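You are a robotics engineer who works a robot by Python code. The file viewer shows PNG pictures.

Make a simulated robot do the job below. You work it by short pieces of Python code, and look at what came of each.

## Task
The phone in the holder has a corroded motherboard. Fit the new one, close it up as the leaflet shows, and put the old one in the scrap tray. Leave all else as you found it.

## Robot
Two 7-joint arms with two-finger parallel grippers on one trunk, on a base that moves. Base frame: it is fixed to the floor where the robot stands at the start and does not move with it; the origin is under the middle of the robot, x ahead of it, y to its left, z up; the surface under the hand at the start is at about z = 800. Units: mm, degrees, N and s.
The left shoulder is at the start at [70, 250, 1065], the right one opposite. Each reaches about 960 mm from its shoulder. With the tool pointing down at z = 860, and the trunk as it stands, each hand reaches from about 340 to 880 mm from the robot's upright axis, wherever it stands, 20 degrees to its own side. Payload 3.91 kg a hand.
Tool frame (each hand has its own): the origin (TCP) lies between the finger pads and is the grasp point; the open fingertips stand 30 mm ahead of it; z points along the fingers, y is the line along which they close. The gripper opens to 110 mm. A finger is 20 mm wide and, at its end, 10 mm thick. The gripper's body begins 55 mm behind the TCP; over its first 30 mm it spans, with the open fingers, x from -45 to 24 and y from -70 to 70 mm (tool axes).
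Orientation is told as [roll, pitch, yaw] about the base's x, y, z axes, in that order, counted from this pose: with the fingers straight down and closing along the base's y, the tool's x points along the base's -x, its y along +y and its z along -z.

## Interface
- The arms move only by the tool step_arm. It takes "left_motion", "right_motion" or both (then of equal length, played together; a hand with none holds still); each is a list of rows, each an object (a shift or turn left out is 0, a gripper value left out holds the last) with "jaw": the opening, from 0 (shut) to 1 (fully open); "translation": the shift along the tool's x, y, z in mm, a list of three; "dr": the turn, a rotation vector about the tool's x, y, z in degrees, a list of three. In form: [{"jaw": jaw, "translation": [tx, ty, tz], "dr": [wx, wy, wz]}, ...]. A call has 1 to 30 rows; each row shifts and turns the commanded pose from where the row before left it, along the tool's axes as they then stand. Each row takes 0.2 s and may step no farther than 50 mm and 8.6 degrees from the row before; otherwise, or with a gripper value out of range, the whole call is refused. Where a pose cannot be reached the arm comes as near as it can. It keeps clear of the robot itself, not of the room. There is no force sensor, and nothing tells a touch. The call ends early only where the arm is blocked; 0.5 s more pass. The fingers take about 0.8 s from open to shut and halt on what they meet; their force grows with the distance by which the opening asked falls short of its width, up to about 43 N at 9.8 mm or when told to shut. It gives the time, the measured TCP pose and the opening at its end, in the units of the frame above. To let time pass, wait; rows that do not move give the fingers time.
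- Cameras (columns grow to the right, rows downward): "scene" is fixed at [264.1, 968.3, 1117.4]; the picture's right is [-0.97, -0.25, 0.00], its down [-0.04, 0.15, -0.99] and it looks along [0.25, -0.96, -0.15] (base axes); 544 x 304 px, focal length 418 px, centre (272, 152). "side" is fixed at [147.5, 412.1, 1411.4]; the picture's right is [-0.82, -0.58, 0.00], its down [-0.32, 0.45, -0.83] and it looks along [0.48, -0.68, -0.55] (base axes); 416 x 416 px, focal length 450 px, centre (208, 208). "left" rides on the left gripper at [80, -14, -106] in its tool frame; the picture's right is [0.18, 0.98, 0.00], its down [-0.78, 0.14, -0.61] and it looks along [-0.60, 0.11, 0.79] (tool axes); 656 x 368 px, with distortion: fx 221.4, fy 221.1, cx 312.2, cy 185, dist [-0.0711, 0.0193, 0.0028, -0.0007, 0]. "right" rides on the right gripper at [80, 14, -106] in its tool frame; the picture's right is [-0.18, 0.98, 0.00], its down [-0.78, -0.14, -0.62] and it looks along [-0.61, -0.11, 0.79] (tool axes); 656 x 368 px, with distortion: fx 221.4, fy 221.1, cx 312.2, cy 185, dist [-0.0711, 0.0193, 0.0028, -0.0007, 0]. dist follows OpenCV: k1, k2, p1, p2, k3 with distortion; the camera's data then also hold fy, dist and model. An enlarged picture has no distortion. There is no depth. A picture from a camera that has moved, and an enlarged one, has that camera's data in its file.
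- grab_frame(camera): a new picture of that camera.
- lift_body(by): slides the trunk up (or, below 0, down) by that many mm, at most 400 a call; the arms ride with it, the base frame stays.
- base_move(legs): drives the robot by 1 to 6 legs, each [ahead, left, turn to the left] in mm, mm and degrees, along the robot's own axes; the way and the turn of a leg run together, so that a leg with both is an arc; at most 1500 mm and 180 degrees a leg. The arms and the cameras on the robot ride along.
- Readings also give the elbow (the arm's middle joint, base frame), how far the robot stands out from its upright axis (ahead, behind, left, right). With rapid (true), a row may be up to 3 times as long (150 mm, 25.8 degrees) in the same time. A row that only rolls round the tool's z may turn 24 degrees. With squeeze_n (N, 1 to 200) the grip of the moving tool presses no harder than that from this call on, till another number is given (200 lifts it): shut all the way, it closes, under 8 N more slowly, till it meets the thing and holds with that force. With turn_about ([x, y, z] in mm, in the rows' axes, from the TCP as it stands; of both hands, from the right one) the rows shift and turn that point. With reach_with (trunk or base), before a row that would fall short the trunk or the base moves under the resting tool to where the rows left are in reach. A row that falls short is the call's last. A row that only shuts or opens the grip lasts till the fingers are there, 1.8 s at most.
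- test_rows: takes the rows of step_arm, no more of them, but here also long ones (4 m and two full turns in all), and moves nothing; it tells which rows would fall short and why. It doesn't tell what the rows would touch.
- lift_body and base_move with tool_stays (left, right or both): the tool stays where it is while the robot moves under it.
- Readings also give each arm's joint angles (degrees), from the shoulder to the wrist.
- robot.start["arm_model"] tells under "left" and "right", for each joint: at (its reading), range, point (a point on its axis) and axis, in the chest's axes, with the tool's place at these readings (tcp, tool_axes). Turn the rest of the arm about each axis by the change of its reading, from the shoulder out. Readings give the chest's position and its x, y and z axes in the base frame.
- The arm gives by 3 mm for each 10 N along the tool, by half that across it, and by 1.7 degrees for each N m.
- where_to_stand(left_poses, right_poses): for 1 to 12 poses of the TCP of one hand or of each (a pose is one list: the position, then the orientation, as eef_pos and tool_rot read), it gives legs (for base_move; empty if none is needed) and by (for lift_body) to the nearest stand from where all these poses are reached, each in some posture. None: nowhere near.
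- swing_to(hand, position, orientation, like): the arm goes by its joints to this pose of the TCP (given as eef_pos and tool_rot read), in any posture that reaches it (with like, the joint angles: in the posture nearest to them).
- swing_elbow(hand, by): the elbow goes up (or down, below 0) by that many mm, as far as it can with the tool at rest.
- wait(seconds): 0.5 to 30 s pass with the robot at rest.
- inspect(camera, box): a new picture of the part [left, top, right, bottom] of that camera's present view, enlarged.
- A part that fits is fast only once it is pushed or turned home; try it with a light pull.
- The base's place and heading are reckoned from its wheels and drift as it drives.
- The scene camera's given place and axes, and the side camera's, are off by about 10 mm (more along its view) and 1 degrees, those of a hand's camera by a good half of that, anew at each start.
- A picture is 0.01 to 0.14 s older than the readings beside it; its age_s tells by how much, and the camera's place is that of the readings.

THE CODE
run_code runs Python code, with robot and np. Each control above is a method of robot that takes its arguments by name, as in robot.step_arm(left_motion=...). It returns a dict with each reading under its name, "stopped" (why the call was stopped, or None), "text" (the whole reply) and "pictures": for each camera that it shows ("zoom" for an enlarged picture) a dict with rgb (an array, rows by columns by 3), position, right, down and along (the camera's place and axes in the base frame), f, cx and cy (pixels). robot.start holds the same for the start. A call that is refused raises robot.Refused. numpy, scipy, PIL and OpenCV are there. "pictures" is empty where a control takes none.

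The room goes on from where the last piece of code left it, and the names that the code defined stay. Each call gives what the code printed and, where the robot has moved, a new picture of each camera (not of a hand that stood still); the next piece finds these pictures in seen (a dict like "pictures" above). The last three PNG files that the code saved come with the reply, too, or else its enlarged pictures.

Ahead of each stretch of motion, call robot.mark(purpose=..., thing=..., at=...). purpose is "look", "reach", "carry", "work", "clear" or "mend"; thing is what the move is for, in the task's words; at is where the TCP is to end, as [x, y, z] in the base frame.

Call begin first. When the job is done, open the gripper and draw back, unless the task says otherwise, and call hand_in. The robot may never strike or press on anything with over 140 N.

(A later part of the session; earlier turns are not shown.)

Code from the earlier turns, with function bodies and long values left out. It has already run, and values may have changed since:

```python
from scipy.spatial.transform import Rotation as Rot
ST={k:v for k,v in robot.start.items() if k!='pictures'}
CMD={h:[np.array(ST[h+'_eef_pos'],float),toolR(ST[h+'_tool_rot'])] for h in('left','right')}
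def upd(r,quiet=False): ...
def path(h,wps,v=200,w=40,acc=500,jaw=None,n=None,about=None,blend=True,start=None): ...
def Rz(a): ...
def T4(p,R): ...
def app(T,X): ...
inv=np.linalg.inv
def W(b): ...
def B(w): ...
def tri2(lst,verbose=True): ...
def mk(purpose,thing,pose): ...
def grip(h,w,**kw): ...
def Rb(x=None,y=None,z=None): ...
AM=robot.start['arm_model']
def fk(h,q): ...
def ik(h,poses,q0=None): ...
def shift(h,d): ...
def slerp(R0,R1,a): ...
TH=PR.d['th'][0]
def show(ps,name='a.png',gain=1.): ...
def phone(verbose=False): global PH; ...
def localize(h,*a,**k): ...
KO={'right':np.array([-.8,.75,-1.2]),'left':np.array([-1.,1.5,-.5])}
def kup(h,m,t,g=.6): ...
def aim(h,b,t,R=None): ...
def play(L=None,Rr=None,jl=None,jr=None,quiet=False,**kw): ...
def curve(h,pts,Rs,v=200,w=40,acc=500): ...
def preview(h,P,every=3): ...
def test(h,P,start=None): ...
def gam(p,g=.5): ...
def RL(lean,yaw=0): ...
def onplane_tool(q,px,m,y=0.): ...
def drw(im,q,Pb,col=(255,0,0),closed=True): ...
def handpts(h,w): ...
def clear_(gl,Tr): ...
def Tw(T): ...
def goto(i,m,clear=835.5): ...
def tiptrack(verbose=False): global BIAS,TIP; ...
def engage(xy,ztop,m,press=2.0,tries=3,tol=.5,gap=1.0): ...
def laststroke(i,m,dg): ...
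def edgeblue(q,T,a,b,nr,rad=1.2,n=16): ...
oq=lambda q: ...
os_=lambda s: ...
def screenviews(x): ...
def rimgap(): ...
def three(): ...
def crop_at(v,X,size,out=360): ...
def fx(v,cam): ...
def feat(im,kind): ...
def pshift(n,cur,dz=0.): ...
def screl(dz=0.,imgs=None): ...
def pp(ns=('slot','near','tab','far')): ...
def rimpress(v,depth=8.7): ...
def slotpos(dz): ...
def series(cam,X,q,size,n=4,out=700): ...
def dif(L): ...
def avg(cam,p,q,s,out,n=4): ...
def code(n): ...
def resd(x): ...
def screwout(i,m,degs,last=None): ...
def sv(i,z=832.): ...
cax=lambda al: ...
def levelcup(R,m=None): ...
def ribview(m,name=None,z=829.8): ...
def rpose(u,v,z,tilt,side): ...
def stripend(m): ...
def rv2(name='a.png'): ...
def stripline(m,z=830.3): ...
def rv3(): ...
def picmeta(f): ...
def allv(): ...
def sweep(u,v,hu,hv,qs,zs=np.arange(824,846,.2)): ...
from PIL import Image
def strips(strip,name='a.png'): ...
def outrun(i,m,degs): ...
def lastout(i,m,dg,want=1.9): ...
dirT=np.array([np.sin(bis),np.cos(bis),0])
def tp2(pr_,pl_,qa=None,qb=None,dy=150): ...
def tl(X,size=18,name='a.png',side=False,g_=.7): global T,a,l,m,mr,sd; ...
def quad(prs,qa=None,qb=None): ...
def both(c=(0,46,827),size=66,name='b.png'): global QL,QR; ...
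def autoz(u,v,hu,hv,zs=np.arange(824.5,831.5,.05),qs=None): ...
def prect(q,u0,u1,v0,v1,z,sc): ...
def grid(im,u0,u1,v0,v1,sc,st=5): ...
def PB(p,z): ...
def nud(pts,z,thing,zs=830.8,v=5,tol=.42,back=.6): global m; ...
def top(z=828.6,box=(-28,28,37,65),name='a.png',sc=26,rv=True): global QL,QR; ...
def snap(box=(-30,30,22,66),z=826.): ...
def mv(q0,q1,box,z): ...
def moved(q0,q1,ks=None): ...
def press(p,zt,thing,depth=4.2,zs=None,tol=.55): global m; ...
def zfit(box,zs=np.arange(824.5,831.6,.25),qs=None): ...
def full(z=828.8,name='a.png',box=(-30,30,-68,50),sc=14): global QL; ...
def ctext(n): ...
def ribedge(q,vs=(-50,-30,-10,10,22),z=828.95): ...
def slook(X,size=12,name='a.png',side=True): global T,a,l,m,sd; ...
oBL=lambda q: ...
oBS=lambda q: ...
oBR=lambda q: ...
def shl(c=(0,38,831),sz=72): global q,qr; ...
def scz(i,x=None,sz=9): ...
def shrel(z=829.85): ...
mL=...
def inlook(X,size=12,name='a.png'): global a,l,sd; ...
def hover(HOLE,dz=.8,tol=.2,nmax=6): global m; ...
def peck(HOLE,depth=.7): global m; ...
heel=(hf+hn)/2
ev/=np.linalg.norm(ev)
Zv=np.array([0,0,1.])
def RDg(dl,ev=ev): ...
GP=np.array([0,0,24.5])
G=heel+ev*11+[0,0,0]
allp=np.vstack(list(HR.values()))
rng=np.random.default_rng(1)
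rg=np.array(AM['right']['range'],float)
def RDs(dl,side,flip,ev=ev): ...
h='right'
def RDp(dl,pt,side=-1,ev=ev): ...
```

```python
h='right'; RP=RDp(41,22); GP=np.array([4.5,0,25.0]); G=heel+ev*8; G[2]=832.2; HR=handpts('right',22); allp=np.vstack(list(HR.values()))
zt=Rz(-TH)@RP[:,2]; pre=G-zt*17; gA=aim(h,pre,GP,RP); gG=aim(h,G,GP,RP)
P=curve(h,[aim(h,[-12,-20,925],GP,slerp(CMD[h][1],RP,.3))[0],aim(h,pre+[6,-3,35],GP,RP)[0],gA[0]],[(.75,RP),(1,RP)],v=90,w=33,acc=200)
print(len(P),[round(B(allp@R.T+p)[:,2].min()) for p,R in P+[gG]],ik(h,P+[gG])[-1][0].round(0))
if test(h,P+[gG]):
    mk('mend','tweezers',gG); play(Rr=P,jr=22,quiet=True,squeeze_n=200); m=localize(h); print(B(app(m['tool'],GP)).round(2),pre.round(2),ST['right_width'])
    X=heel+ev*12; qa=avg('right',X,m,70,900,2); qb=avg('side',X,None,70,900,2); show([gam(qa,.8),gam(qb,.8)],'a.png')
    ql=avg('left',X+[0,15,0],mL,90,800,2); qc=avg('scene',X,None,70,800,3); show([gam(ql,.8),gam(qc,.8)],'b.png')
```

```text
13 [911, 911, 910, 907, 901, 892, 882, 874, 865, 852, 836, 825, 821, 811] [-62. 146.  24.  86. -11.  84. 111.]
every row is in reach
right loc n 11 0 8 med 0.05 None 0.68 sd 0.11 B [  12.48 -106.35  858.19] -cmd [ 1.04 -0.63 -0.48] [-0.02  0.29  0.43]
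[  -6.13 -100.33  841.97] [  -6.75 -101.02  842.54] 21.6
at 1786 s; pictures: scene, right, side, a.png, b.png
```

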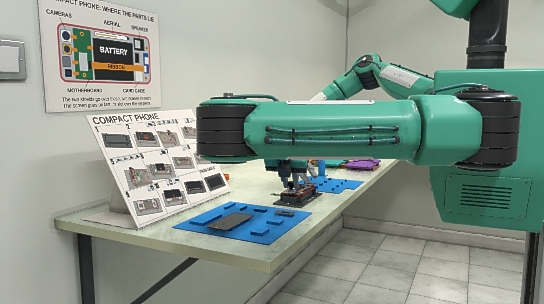

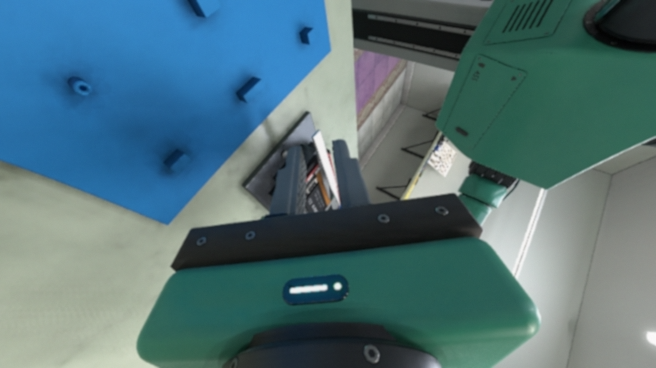

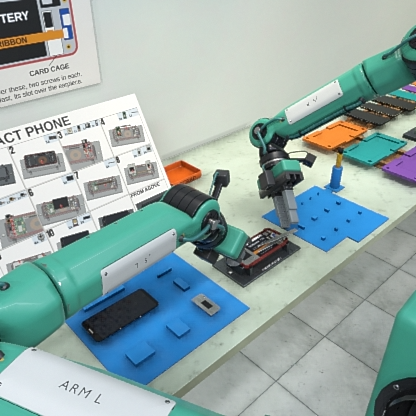

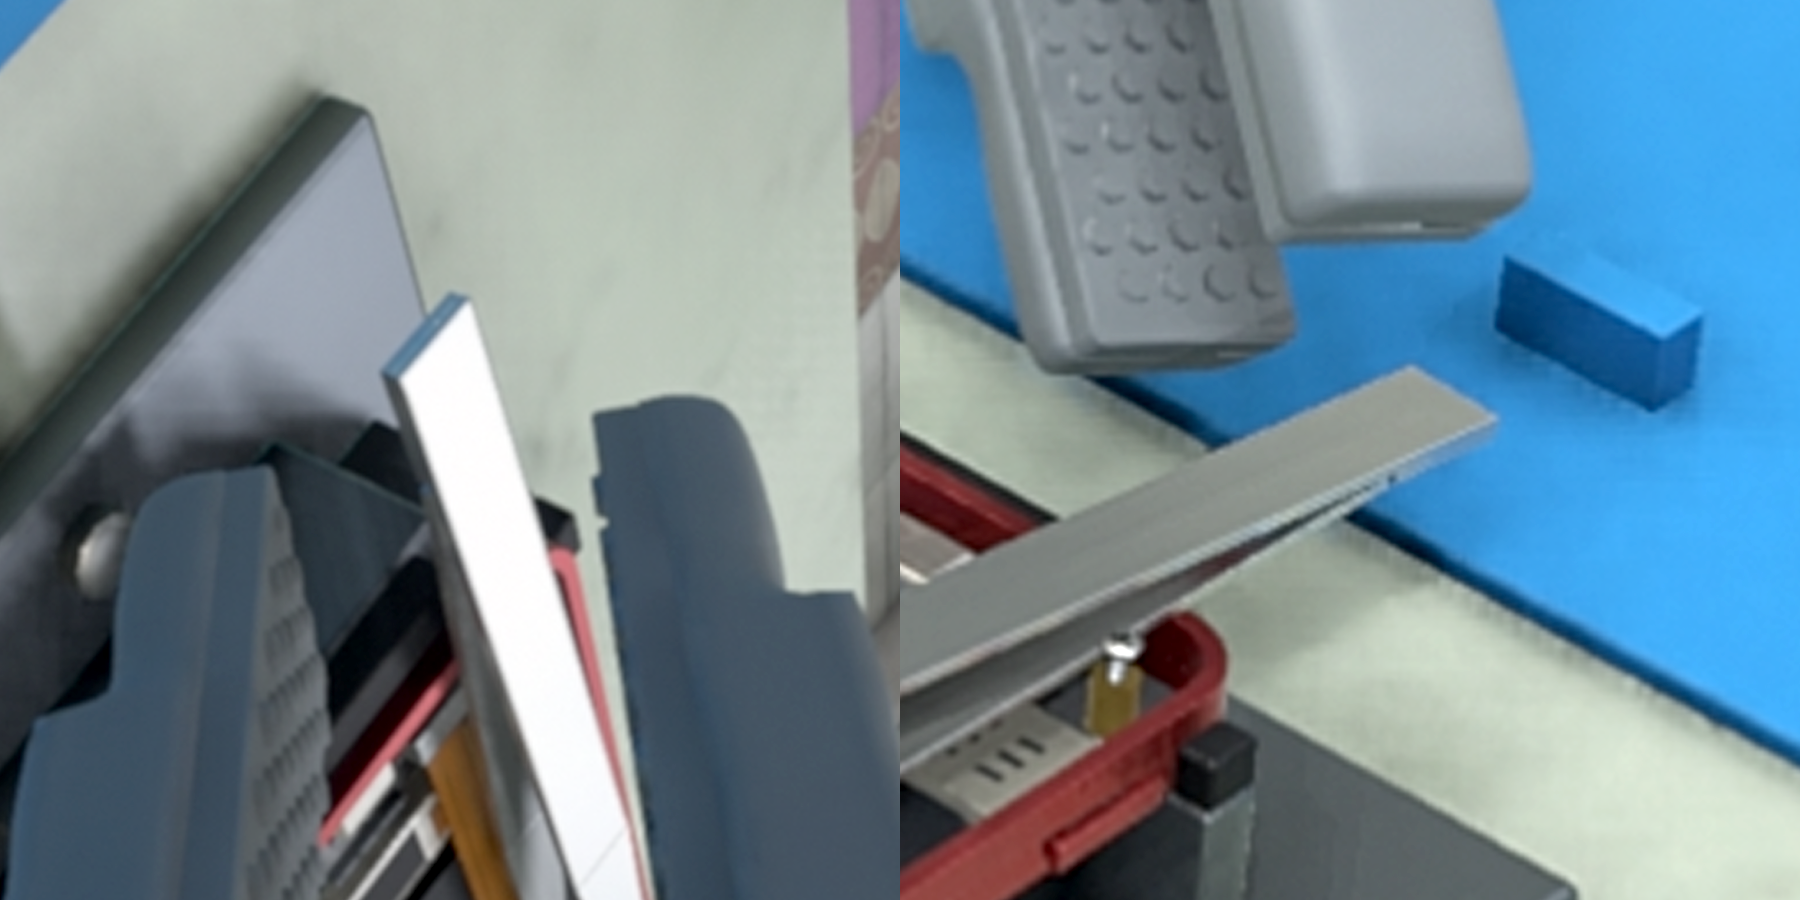

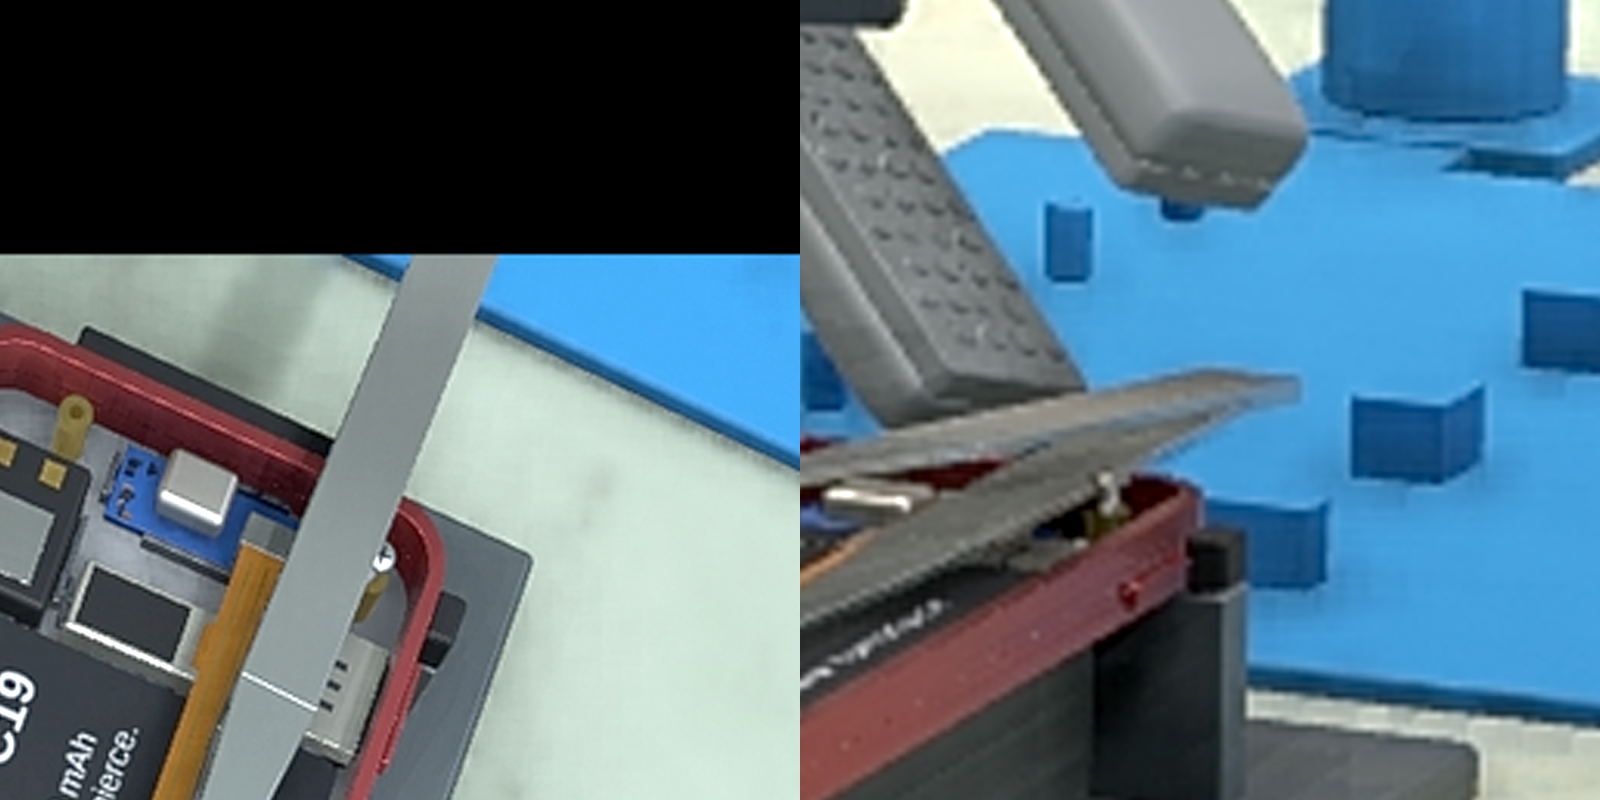

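```python
h='right'; hn=B(tri2([(qa,467,300),(qb,598,417)])); hf=B(tri2([(qa,398,380),(qb,512,366)])); heel=(hn+hf)/2-[0,0,.9]
yt=Rz(-TH)@RP[:,1]; G=heel+ev*8+[0,0,.3]; print(G.round(2),yt.round(2)); G=G-yt*.6*np.sign(yt[2])
kup(h,m,GP,.9); g=aim(h,G,GP); play(Rr=path(h,[g],v=25,acc=80),jr=16,quiet=True); m=localize(h,verbose=False); e=G-B(app(m['tool'],GP)); print(e.round(2),e@yt)
if abs(e@yt)>.7:
    play(Rr=[shift(h,e*.8)],quiet=True); m=localize(h,verbose=False); e=G-B(app(m['tool'],GP)); print(e.round(2),e@yt)
if np.linalg.norm(e)<1.3:
    grip(h,0,squeeze_n=6,quiet=True); print(ST['right_width']); grip(h,0,squeeze_n=200,quiet=True); print(ST['right_width']); m=localize(h,verbose=False)
X=heel+ev*22; qa=avg('right',X,m,70,900,1); qb=avg('side',X+ev*25,None,125,900,2); show([gam(qa,.8),gam(qb,.8)],'a.png')
X=PB((-21.9,-57),831); show([gam(avg('side',X,None,22,600,2),.8),gam(avg('left',X,mL,22,600,2),.8),gam(avg('scene',X+[0,20,0],None,70,600,2),.8)],'b.png')
```

```text
B [ -23.44 -101.77  832.04] miss [0.08, 0.08]
B [ -14.68 -102.24  832.11] miss [0.09, 0.09]
[-18.64 -94.01 831.48] [-0.66  0.03  0.75]
right loc n 8 0 3 med 0.07 None 0.69 sd 0.09 B [  -2.13 -100.16  846.83] -cmd [-1.51 -0.8  -0.82] [ 0.56 -0.18 -0.09]
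[ 2.3  -0.23  0.49] -1.1458905013802814
right loc n 10 0 4 med 0.04 None 0.79 sd 0.09 B [   1.94 -100.04  847.33] -cmd [ 0.72 -0.45 -0.74] [0.26 0.45 0.51]
[-1.53 -0.07 -0.18] 0.8646281966218414
at 1788 s; pictures: scene, right, side, a.png, b.png
```

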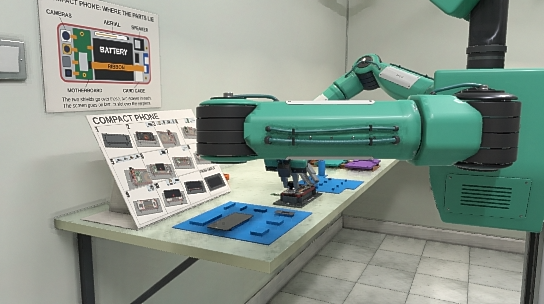

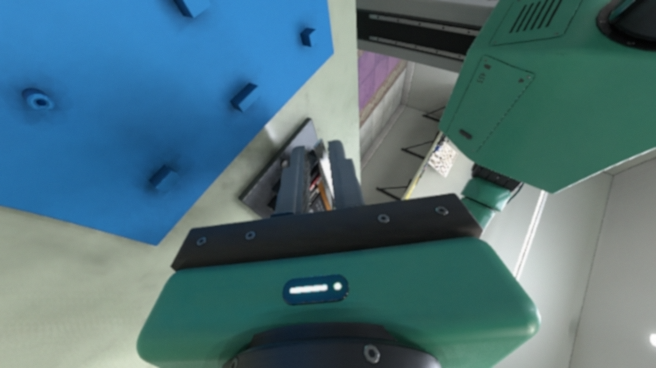

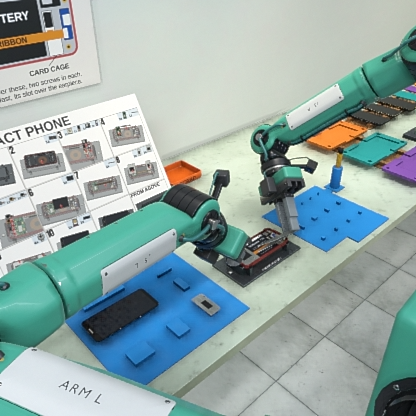

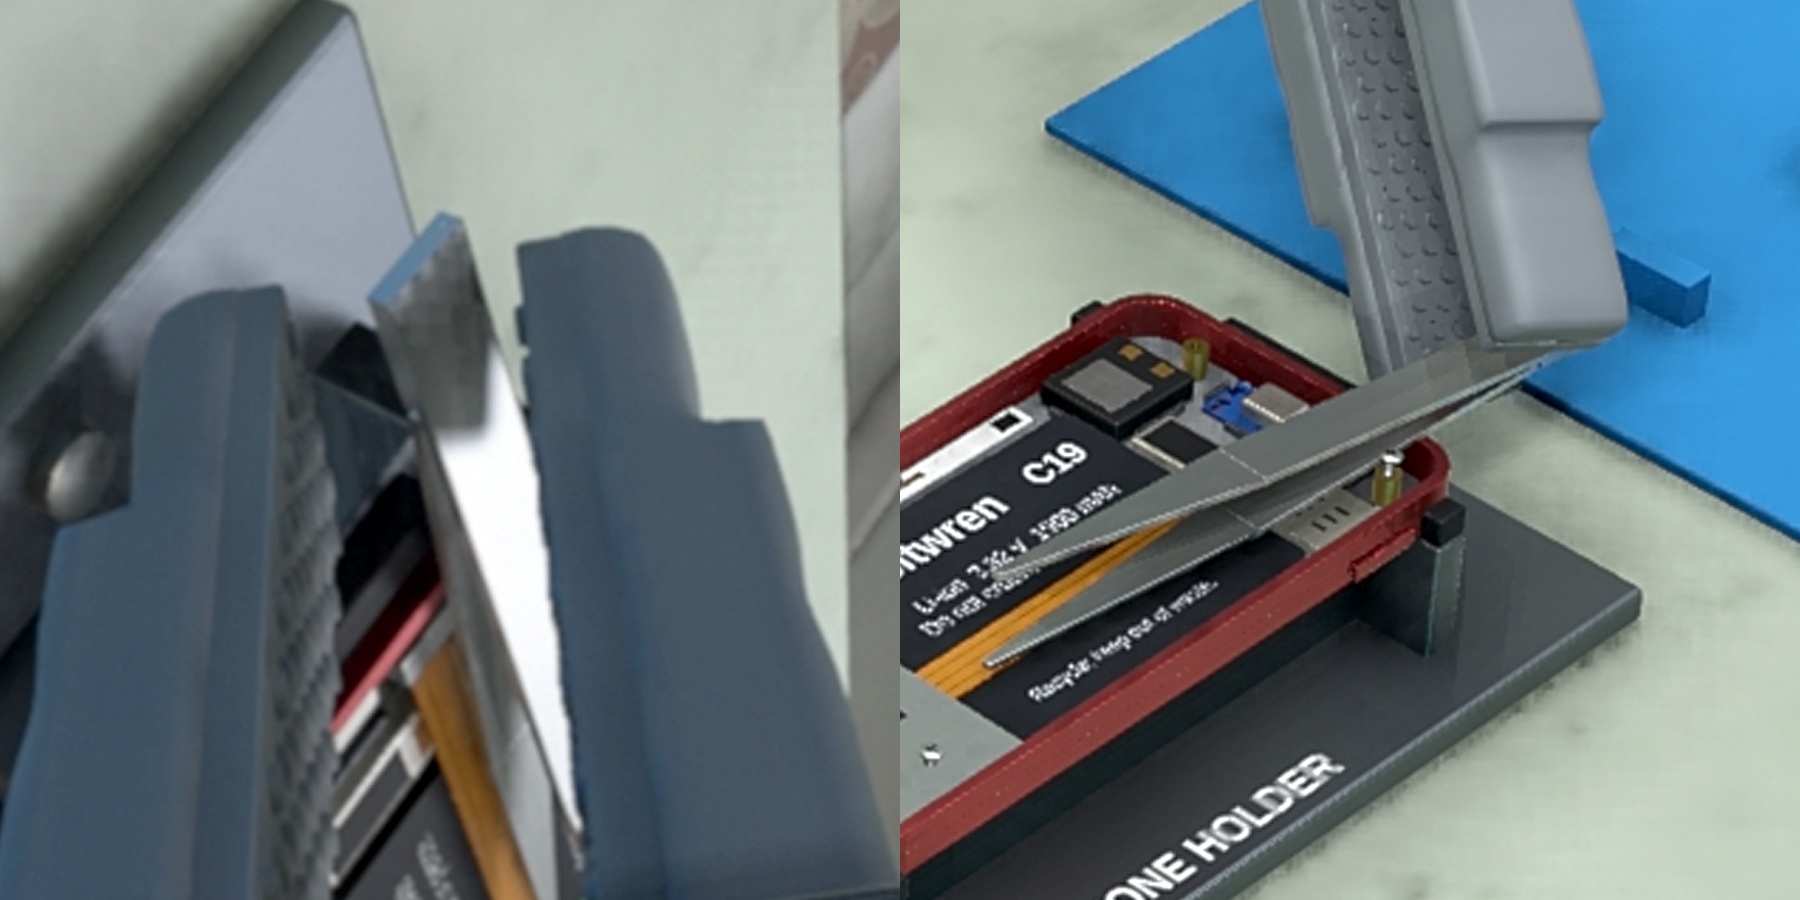

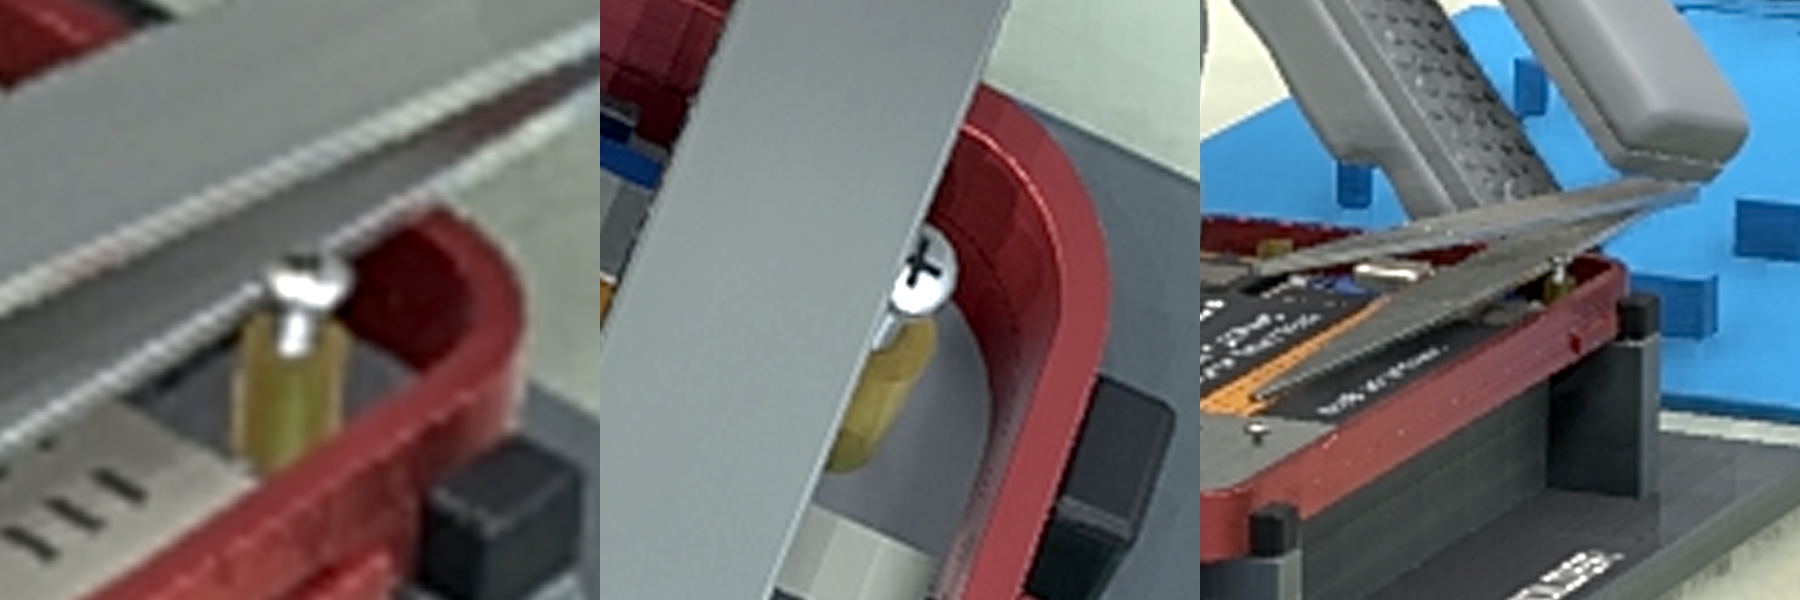

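```python
X=heel+ev*10; ks=[avg('side',X,None,44,660,2),avg('scene',X,None,44,660,4),avg('right',X,m,44,660,1)]; ims=[]; w=ST['right_width']; print(w)
for k in ks:
    im=gam(k,.8).copy()
    for sg in (-1,1): drw(im,k,[B(app(m['tool'],np.array(p,float))) for p in ([10,sg*w/2,10],[10,sg*w/2,30],[-10,sg*w/2,30],[-10,sg*w/2,10])])
    drw(im,k,[hn+ev*20,hn,hf,hf+ev*20],(0,255,0)); ims.append(im)
show(ims,'a.png'); print([app(inv(m['tool']),W(p)).round(1) for p in (hn,hn+ev*10,hf-[0,0,1.8],hf+ev*10-[0,0,1.8])])
```

```text
15.7
[array([13.6,  4.8, 25.9]), array([ 4.3,  4.7, 29.6]), array([11.6, -2.2, 20.8]), array([ 2.3, -2.3, 24.5])]
at 1788 s; pictures: a.png
```

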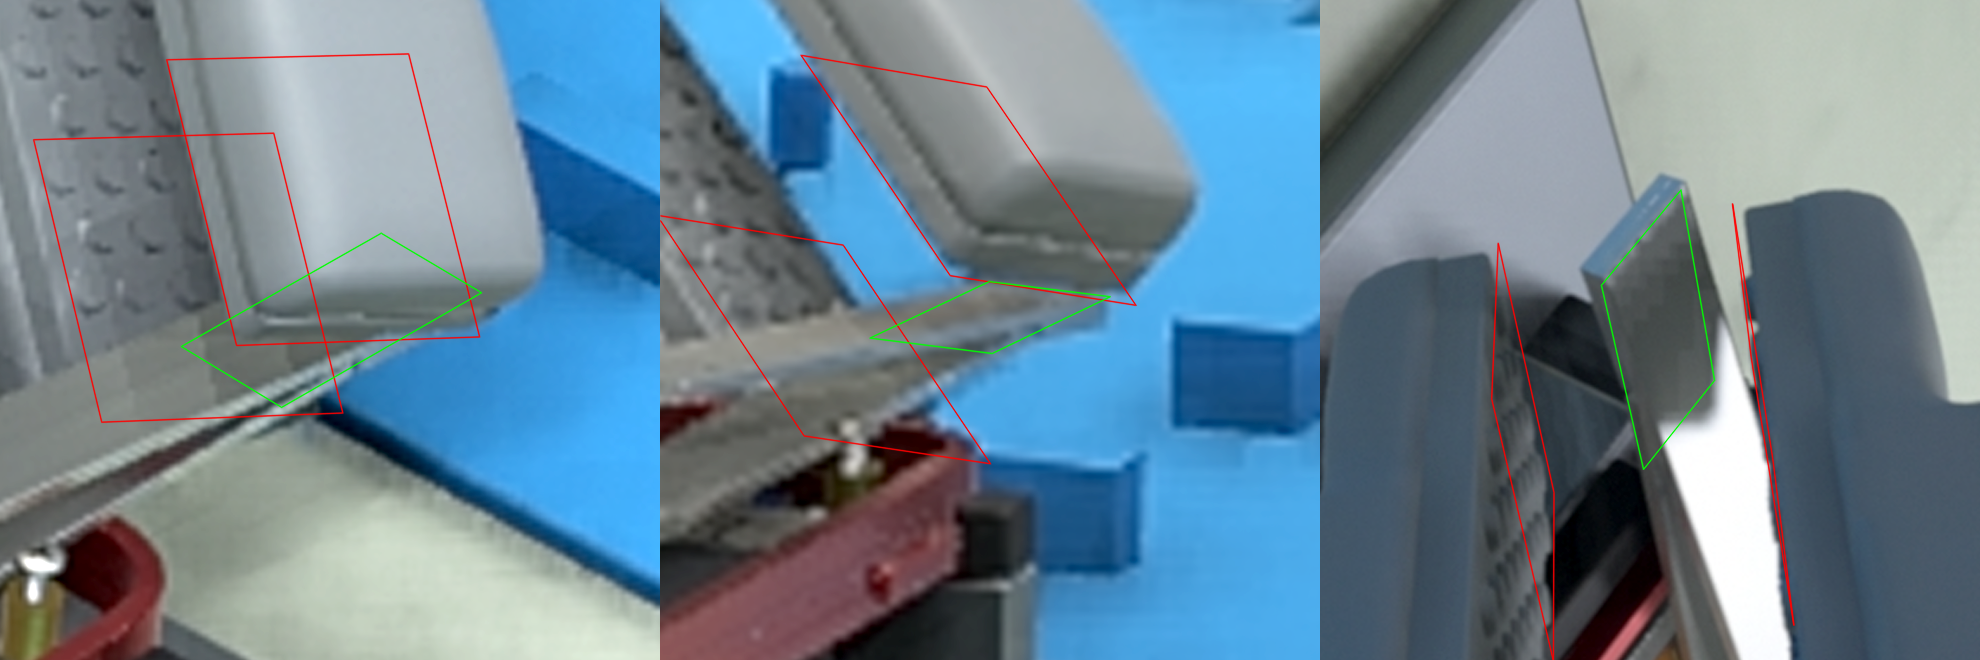

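```python
h='right'; d=Rz(-TH)@CMD[h][1]@np.array([1.2,.5,2.4]); play(Rr=[shift(h,d)],quiet=True); m=localize(h,verbose=False)
print([app(inv(m['tool']),W(p)).round(1) for p in (hn,hn+ev*10,hf-[0,0,1.8],hf+ev*10-[0,0,1.8])])
grip(h,0,squeeze_n=6,quiet=True); print(ST['right_width']); grip(h,0,squeeze_n=200,quiet=True); print(ST['right_width']); m=localize(h,verbose=False)
X=heel+ev*22; qa=avg('right',X,m,70,900,1); qb=avg('side',X+ev*25,None,125,900,2); show([gam(qa,.8),gam(qb,.8)],'a.png')
X=PB((-21.9,-57),831); show([gam(avg('side',X,None,22,600,2),.8),gam(avg('left',X,mL,22,600,2),.8),gam(avg('scene',X+[0,20,0],None,70,600,2),.8)],'b.png')
```

```text
right loc n 11 0 2 med 0.05 None 1.21 sd 0.09 B [  -0.67 -100.21  846.29] -cmd [ 0.46 -0.53 -0.4 ] [0.3  0.45 0.54]
[array([12.3,  3.9, 23.6]), array([ 3. ,  3.8, 27.3]), array([10.4, -3.1, 18.4]), array([ 1.1, -3.2, 22.1])]
1.5
1.3
at 1790 s; pictures: scene, right, side, a.png, b.png
```

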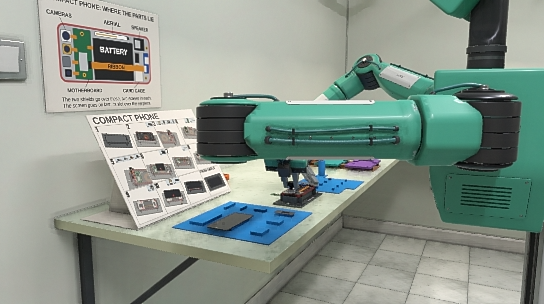

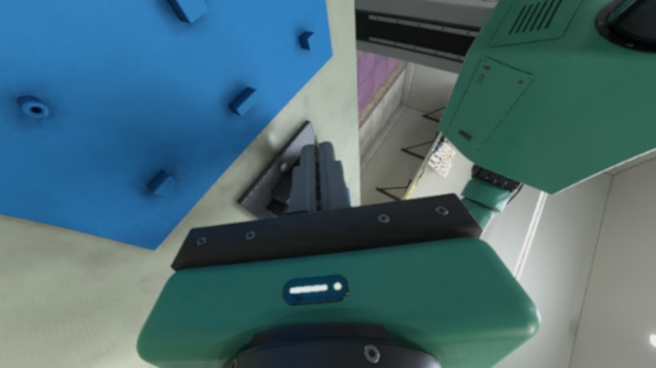

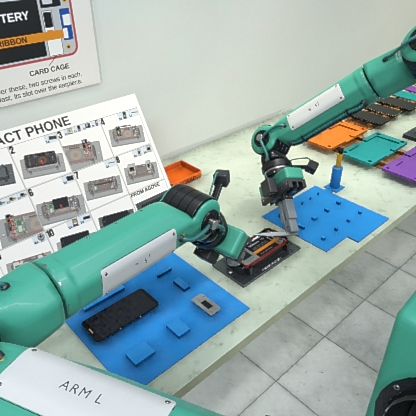

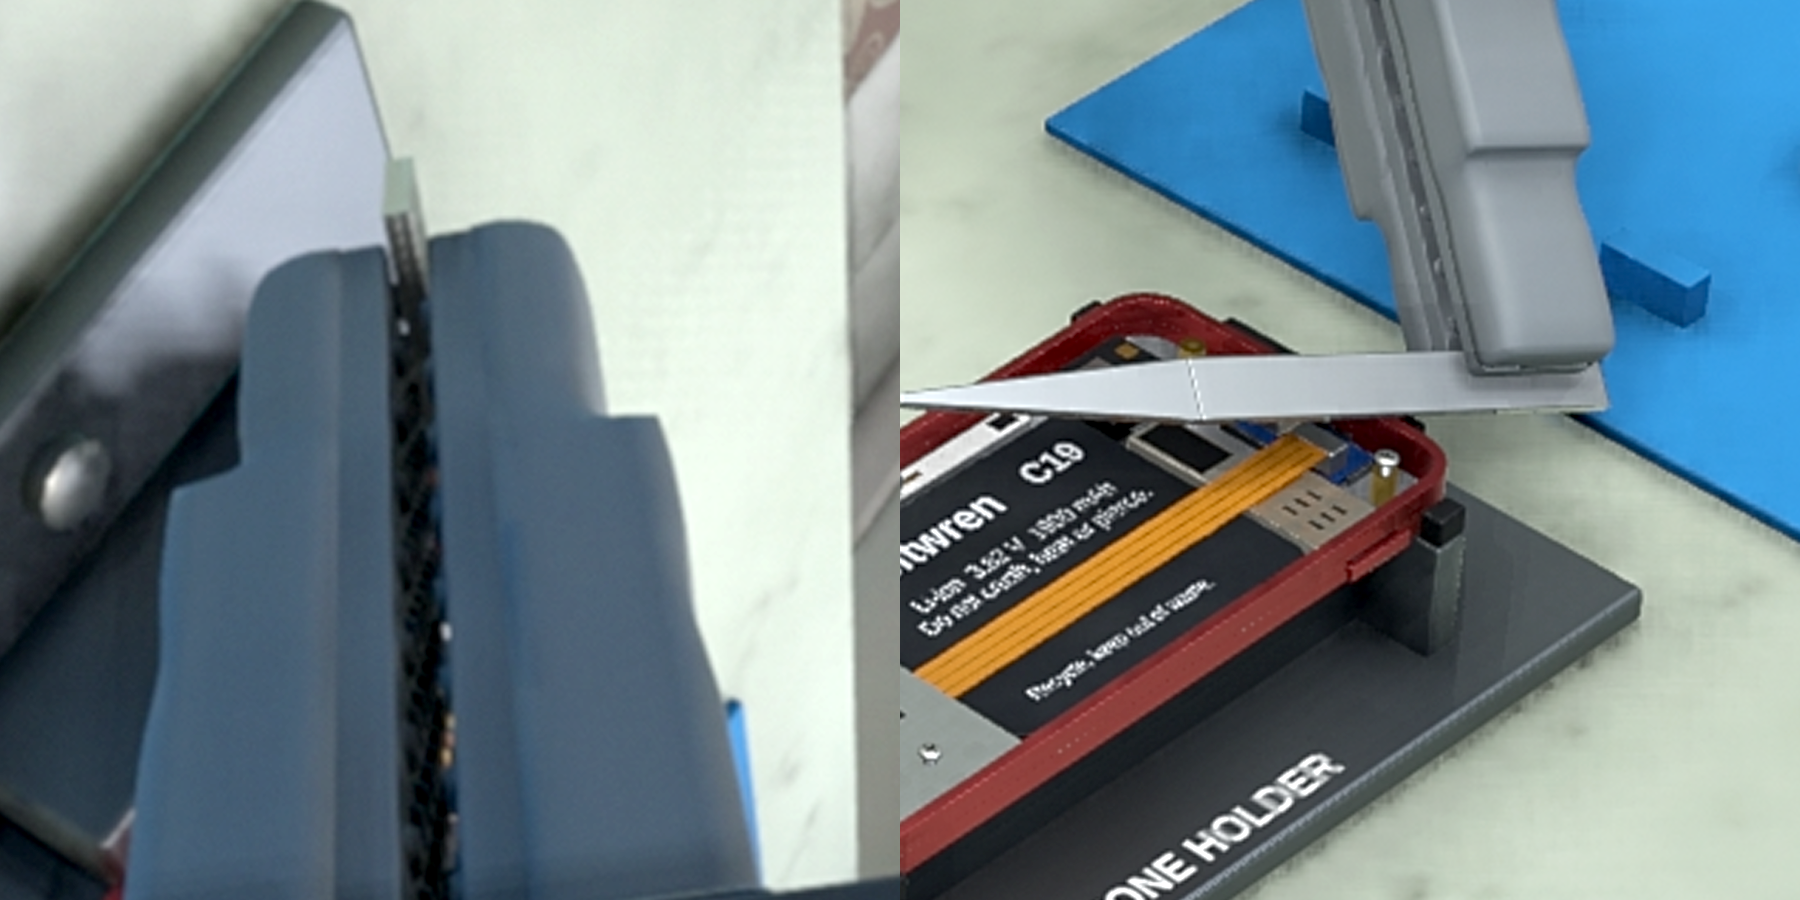

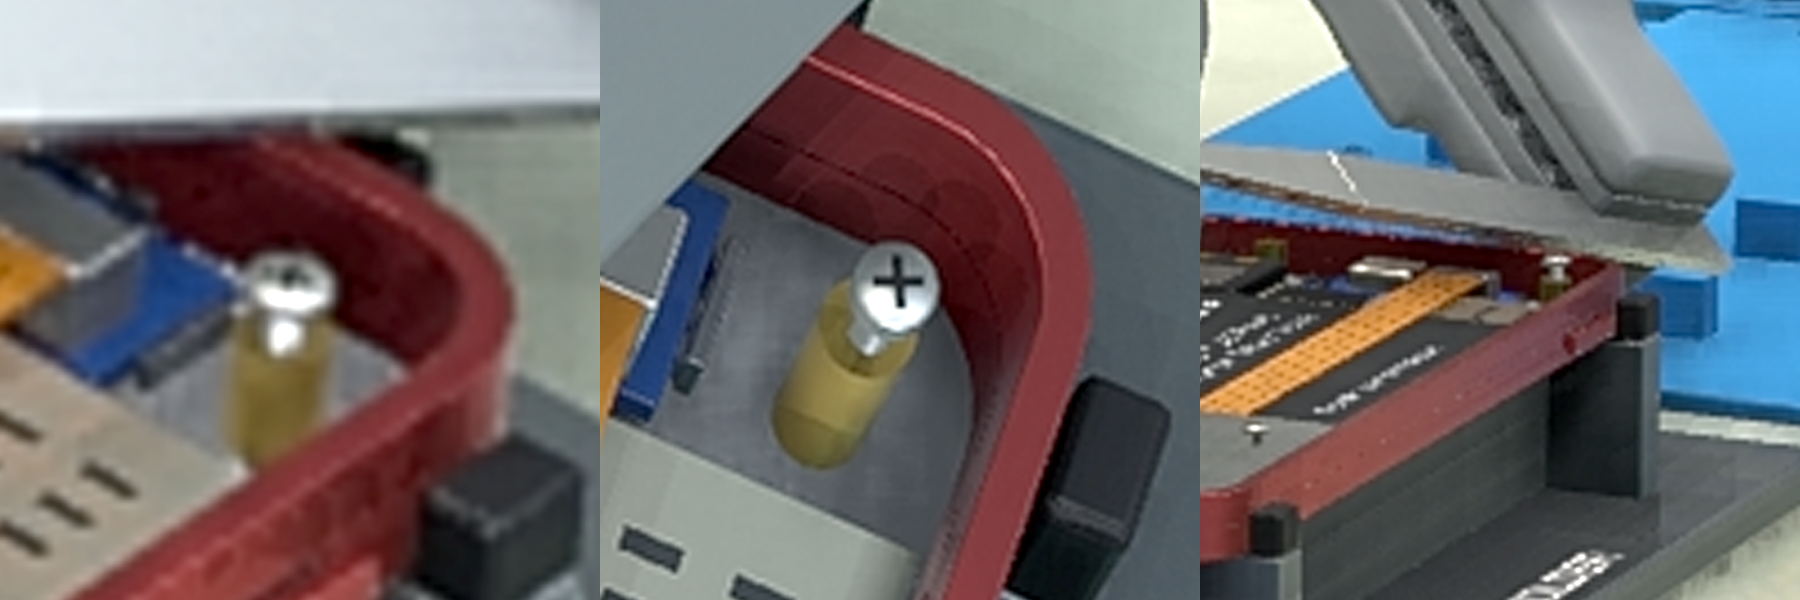

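```python
h='right'; pts={k:onplane_tool(qb,p,m,.9) for k,p in dict(heel_lo=(706,405),cr_up=(290,360),cr_lo=(300,415),up=(555,352),lo=(555,410)).items()}; print({k:v.round(1) for k,v in pts.items()})
ax=(pts['cr_lo']-pts['heel_lo']); ax[1]=0; ax/=np.linalg.norm(ax); dn=np.array([ax[2],0,-ax[0]]); dn*=np.sign(dn[2]); print(ax.round(3),dn.round(3))
HL0=pts['heel_lo'].copy(); HL0[1]=0; TT=HL0-dn*4.45+ax*117.8
HR=handpts('right',2); HR['tw']=np.array([HL0-dn*4.45+ax*k for k in range(0,118,3)]); allp=np.vstack(list(HR.values()))
Mt=np.c_[ax,np.cross(dn,ax),dn]; Mb=np.c_[dirT,np.cross(-Zv,dirT),-Zv]; RH=Rz(TH)@Mb@Mt.T; print((Rz(-TH)@RH).round(2))
HOME=np.array([-107.3,-317.0,801.15]); KO[h]=np.array([.3,-.5,.5]); g=aim(h,HOME+[0,0,9],HL0,RH)
P=curve(h,[shift(h,[3,-6,26])[0],aim(h,[-70,-230,875],HL0,RH)[0],aim(h,HOME+[0,0,35],HL0,RH)[0],g[0]],[(.08,CMD[h][1]),(.75,RH),(1,RH)],v=130,w=30,acc=200)
print(len(P),[B(p+R@TT).round(0).tolist() for p,R in P][::2],round(min(np.linalg.norm((allp@R.T+p)-W([55,-364,905]),axis=1).min() for p,R in P)))
if test(h,P):
    mk('carry','tweezers',aim(h,HOME,HL0,RH)); play(Rr=P,quiet=True); m=localize(h); print(B(app(m['tool'],HL0)).round(2),B(app(m['tool'],TT)).round(2))
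    k=avg('side',[-104,-262,812],None,140,1000,2); im=gam(k,.8).copy(); drw(im,k,[B(app(m['tool'],p)) for p in (HL0,HL0+ax*73,TT,HL0+ax*73-dn*8.9,HL0-dn*8.9,HL0)])
    k2=avg('scene',[-104,-262,812],None,70,1000,3); im2=gam(k2,.8).copy(); drw(im2,k2,[B(app(m['tool'],p)) for p in (HL0,HL0+ax*73,TT,HL0+ax*73-dn*8.9,HL0-dn*8.9,HL0)]); show([im,im2],'a.png')
```

```text
{'heel_lo': array([12.4,  0.9, 35.8]), 'cr_up': array([-56.4,   0.9,  26.5]), 'cr_lo': array([-56.8,   0.9,  34.5]), 'up': array([-11.5,   0.9,  27. ]), 'lo': array([-13.9,   0.9,  35.5])}
[-1.     0.    -0.018] [-0.018  0.     1.   ]
[[-0.07 -1.   -0.  ]
 [-1.    0.07 -0.02]
 [ 0.02  0.   -1.  ]]
16 [[14.0, 7.0, 859.0], [11.0, -5.0, 881.0], [-15.0, -38.0, 885.0], [-39.0, -72.0, 887.0], [-61.0, -108.0, 884.0], [-77.0, -147.0, 866.0], [-95.0, -189.0, 845.0], [-99.0, -199.0, 818.0]] 96
every row is in reach
right loc n 8 0 66 med 0.05 None 0.06 sd 0.09 B [-105.71 -304.29  847.21] -cmd [ 0.94 -0.76  2.03] [-0.26  0.38  0.12]
[-106.88 -317.43  811.74] [ -98.44 -199.92  815.63]
at 1794 s; pictures: scene, right, side, a.png
```

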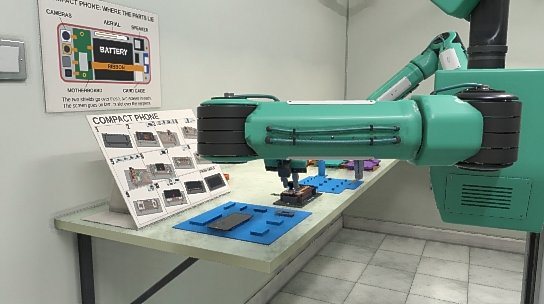

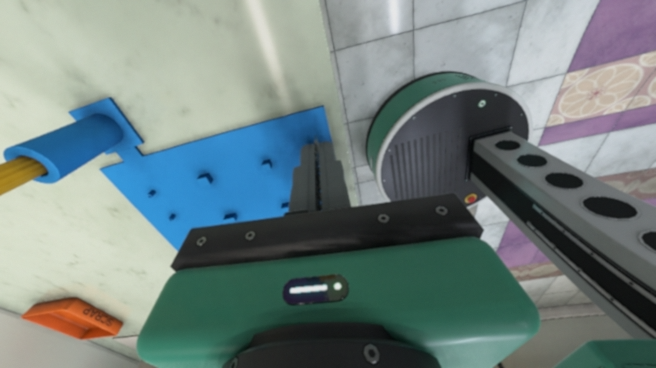

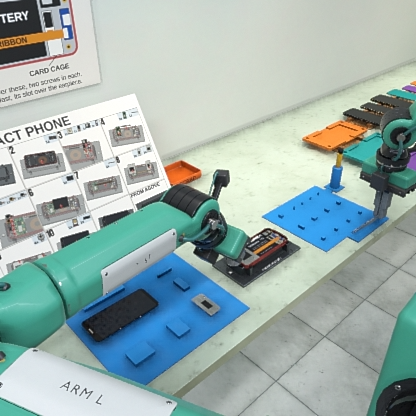

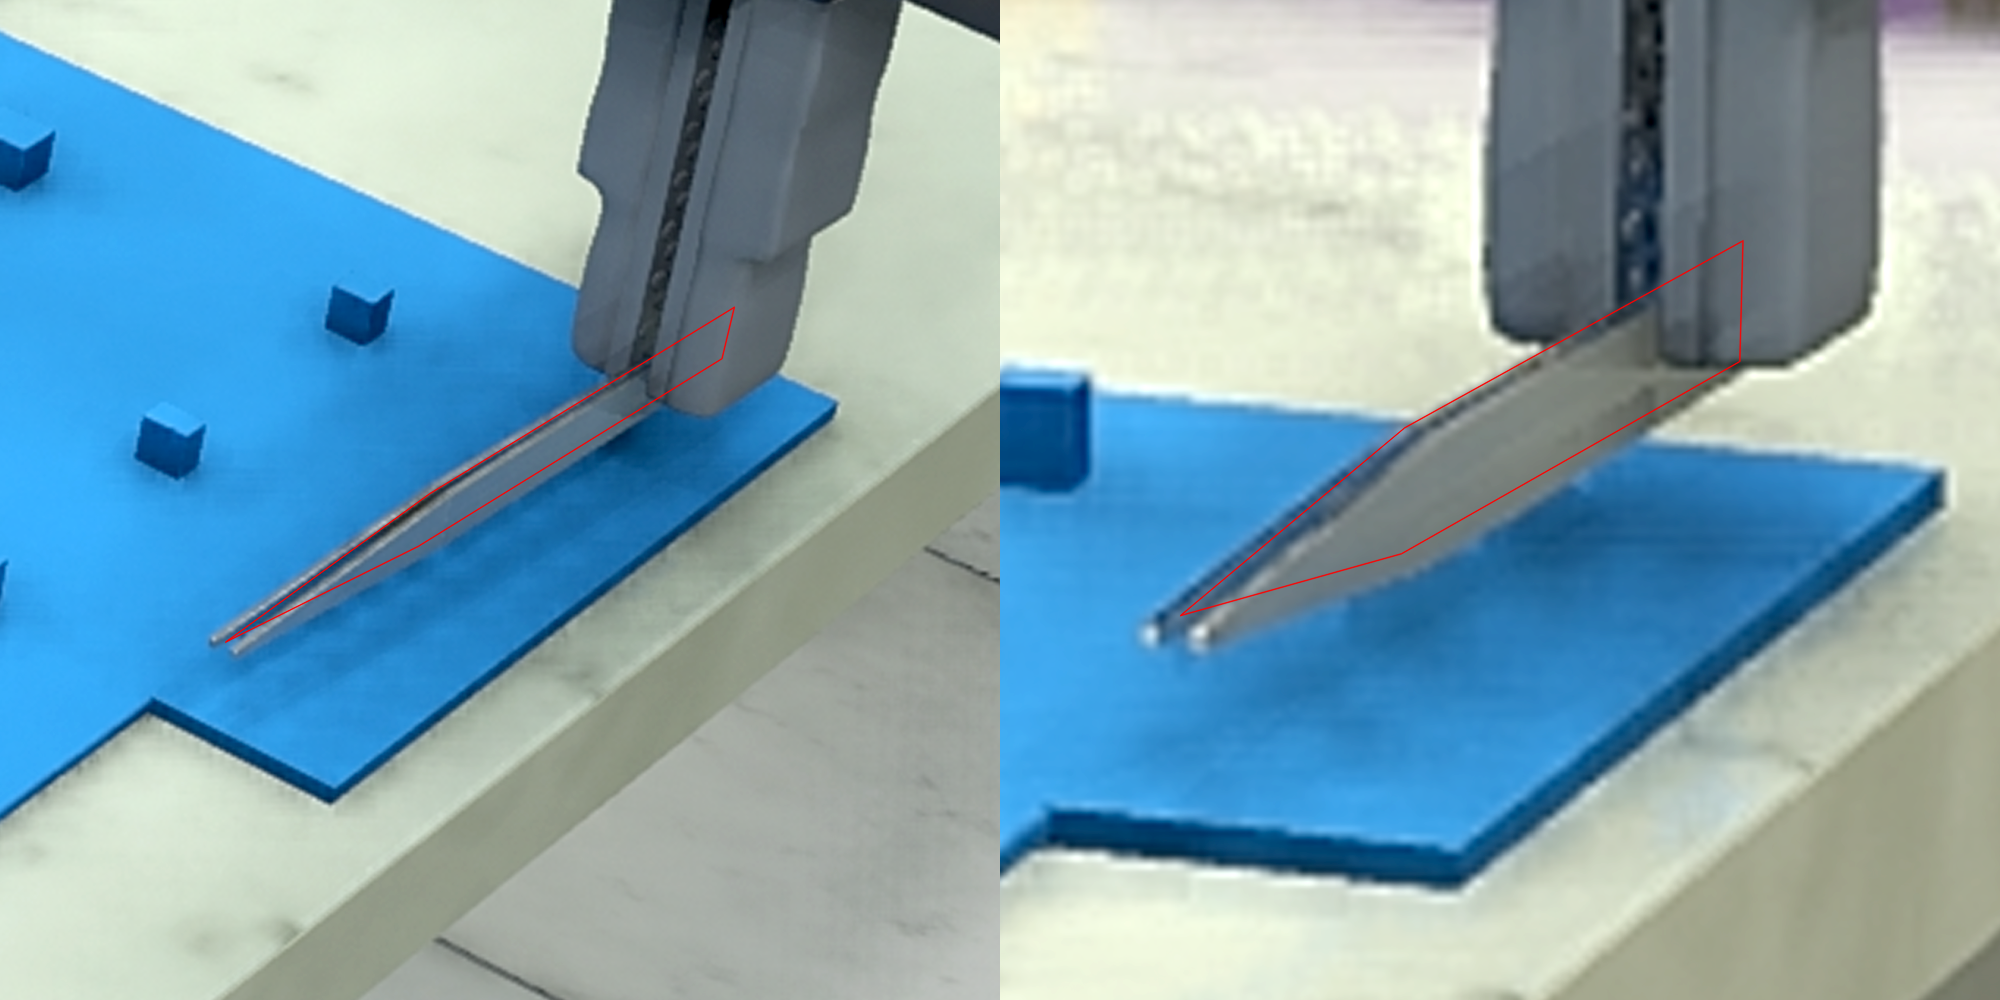

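```python
h='right'; kup(h,m,HL0,.9); g=aim(h,HOME+[0,0,1.0],HL0); play(Rr=path(h,[g],v=16,acc=60),quiet=True); m=localize(h,verbose=False); e=B(app(m['tool'],HL0))-HOME; print(e.round(2))
if e[2]>1.7: play(Rr=[shift(h,[0,0,1.1-e[2]])],quiet=True)
mk('clear','tweezers',shift(h,[0,0,25])); grip(h,11,quiet=True); print(ST['right_width'])
if ST['right_width']<8: r=robot.wait(seconds=.6); upd(r); print(ST['right_width'])
phone(True); SC=np.array([6.3,0,30.]); RS=RL(4.5); X2=PB((-21.9,-57),836.5); KO[h]=np.array([.5,-.8,.3]); g=aim(h,X2,SC,RS)
P=curve(h,[shift(h,[0,0,34])[0],aim(h,[-50,-130,862],SC,RS)[0],aim(h,X2+[0,0,12],SC,RS)[0],g[0]],[(.12,CMD[h][1]),(.8,RS),(1,RS)],v=140,w=25,acc=220)
print(len(P),[B(p+R@SC).round(0).tolist() for p,R in P][::2]); HR=handpts('right',11); print(clear_(tuple(CMD['left']),T4(*g)))
if ST['right_width']>8 and test(h,P):
    mk('mend','screw',aim(h,PB((-21.9,-57),830.9),SC,RS)); play(Rr=P,quiet=True); m=localize(h); print(B(app(m['tool'],SC)).round(2),(Rz(-TH)@m['tool'][:3,:3]).round(3))
    X=PB((-21.9,-57),832); a=avg('right',X,m,24,660,2); sd=avg('side',X,None,24,660,2); l=avg('left',X,mL,24,660,2); show([gam(a,.8),gam(sd,.8),gam(l,.8)],'a.png')
    Image.fromarray(gam(avg('side',[-104,-262,806],None,140,700,1),.8)).save('b.png')
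```

```text
[0.56 0.33 1.67]
10.5
 phone [ 0.24 -0.09  0.05] [('of', 12, np.float64(-0.03)), ('or', 30, np.float64(-0.0)), ('in', 25, np.float64(0.03)), ('il', 6, np.float64(-0.13))]
15 [[-108.0, -310.0, 810.0], [-105.0, -303.0, 838.0], [-90.0, -254.0, 847.0], [-74.0, -203.0, 853.0], [-58.0, -153.0, 858.0], [-40.0, -103.0, 856.0], [-24.0, -61.0, 849.0], [-22.0, -56.0, 836.0]]
[(79, 'cam', 'body'), (98, 'fing', 'body'), (103, 'body', 'body')]
every row is in reach
right loc n 5 2 57 med 0.04 0.17 0.08 sd 0.08 B [-21.42 -53.3  868.51] -cmd [ 0.69 -0.9   1.86] [-0.31  0.02  0.1 ]
[-21.41 -57.35 838.12] [[ 0.001 -1.    -0.   ]
 [-0.997 -0.001  0.074]
 [-0.074  0.    -0.997]]
at 1799 s; pictures: scene, right, side, a.png, b.png
```

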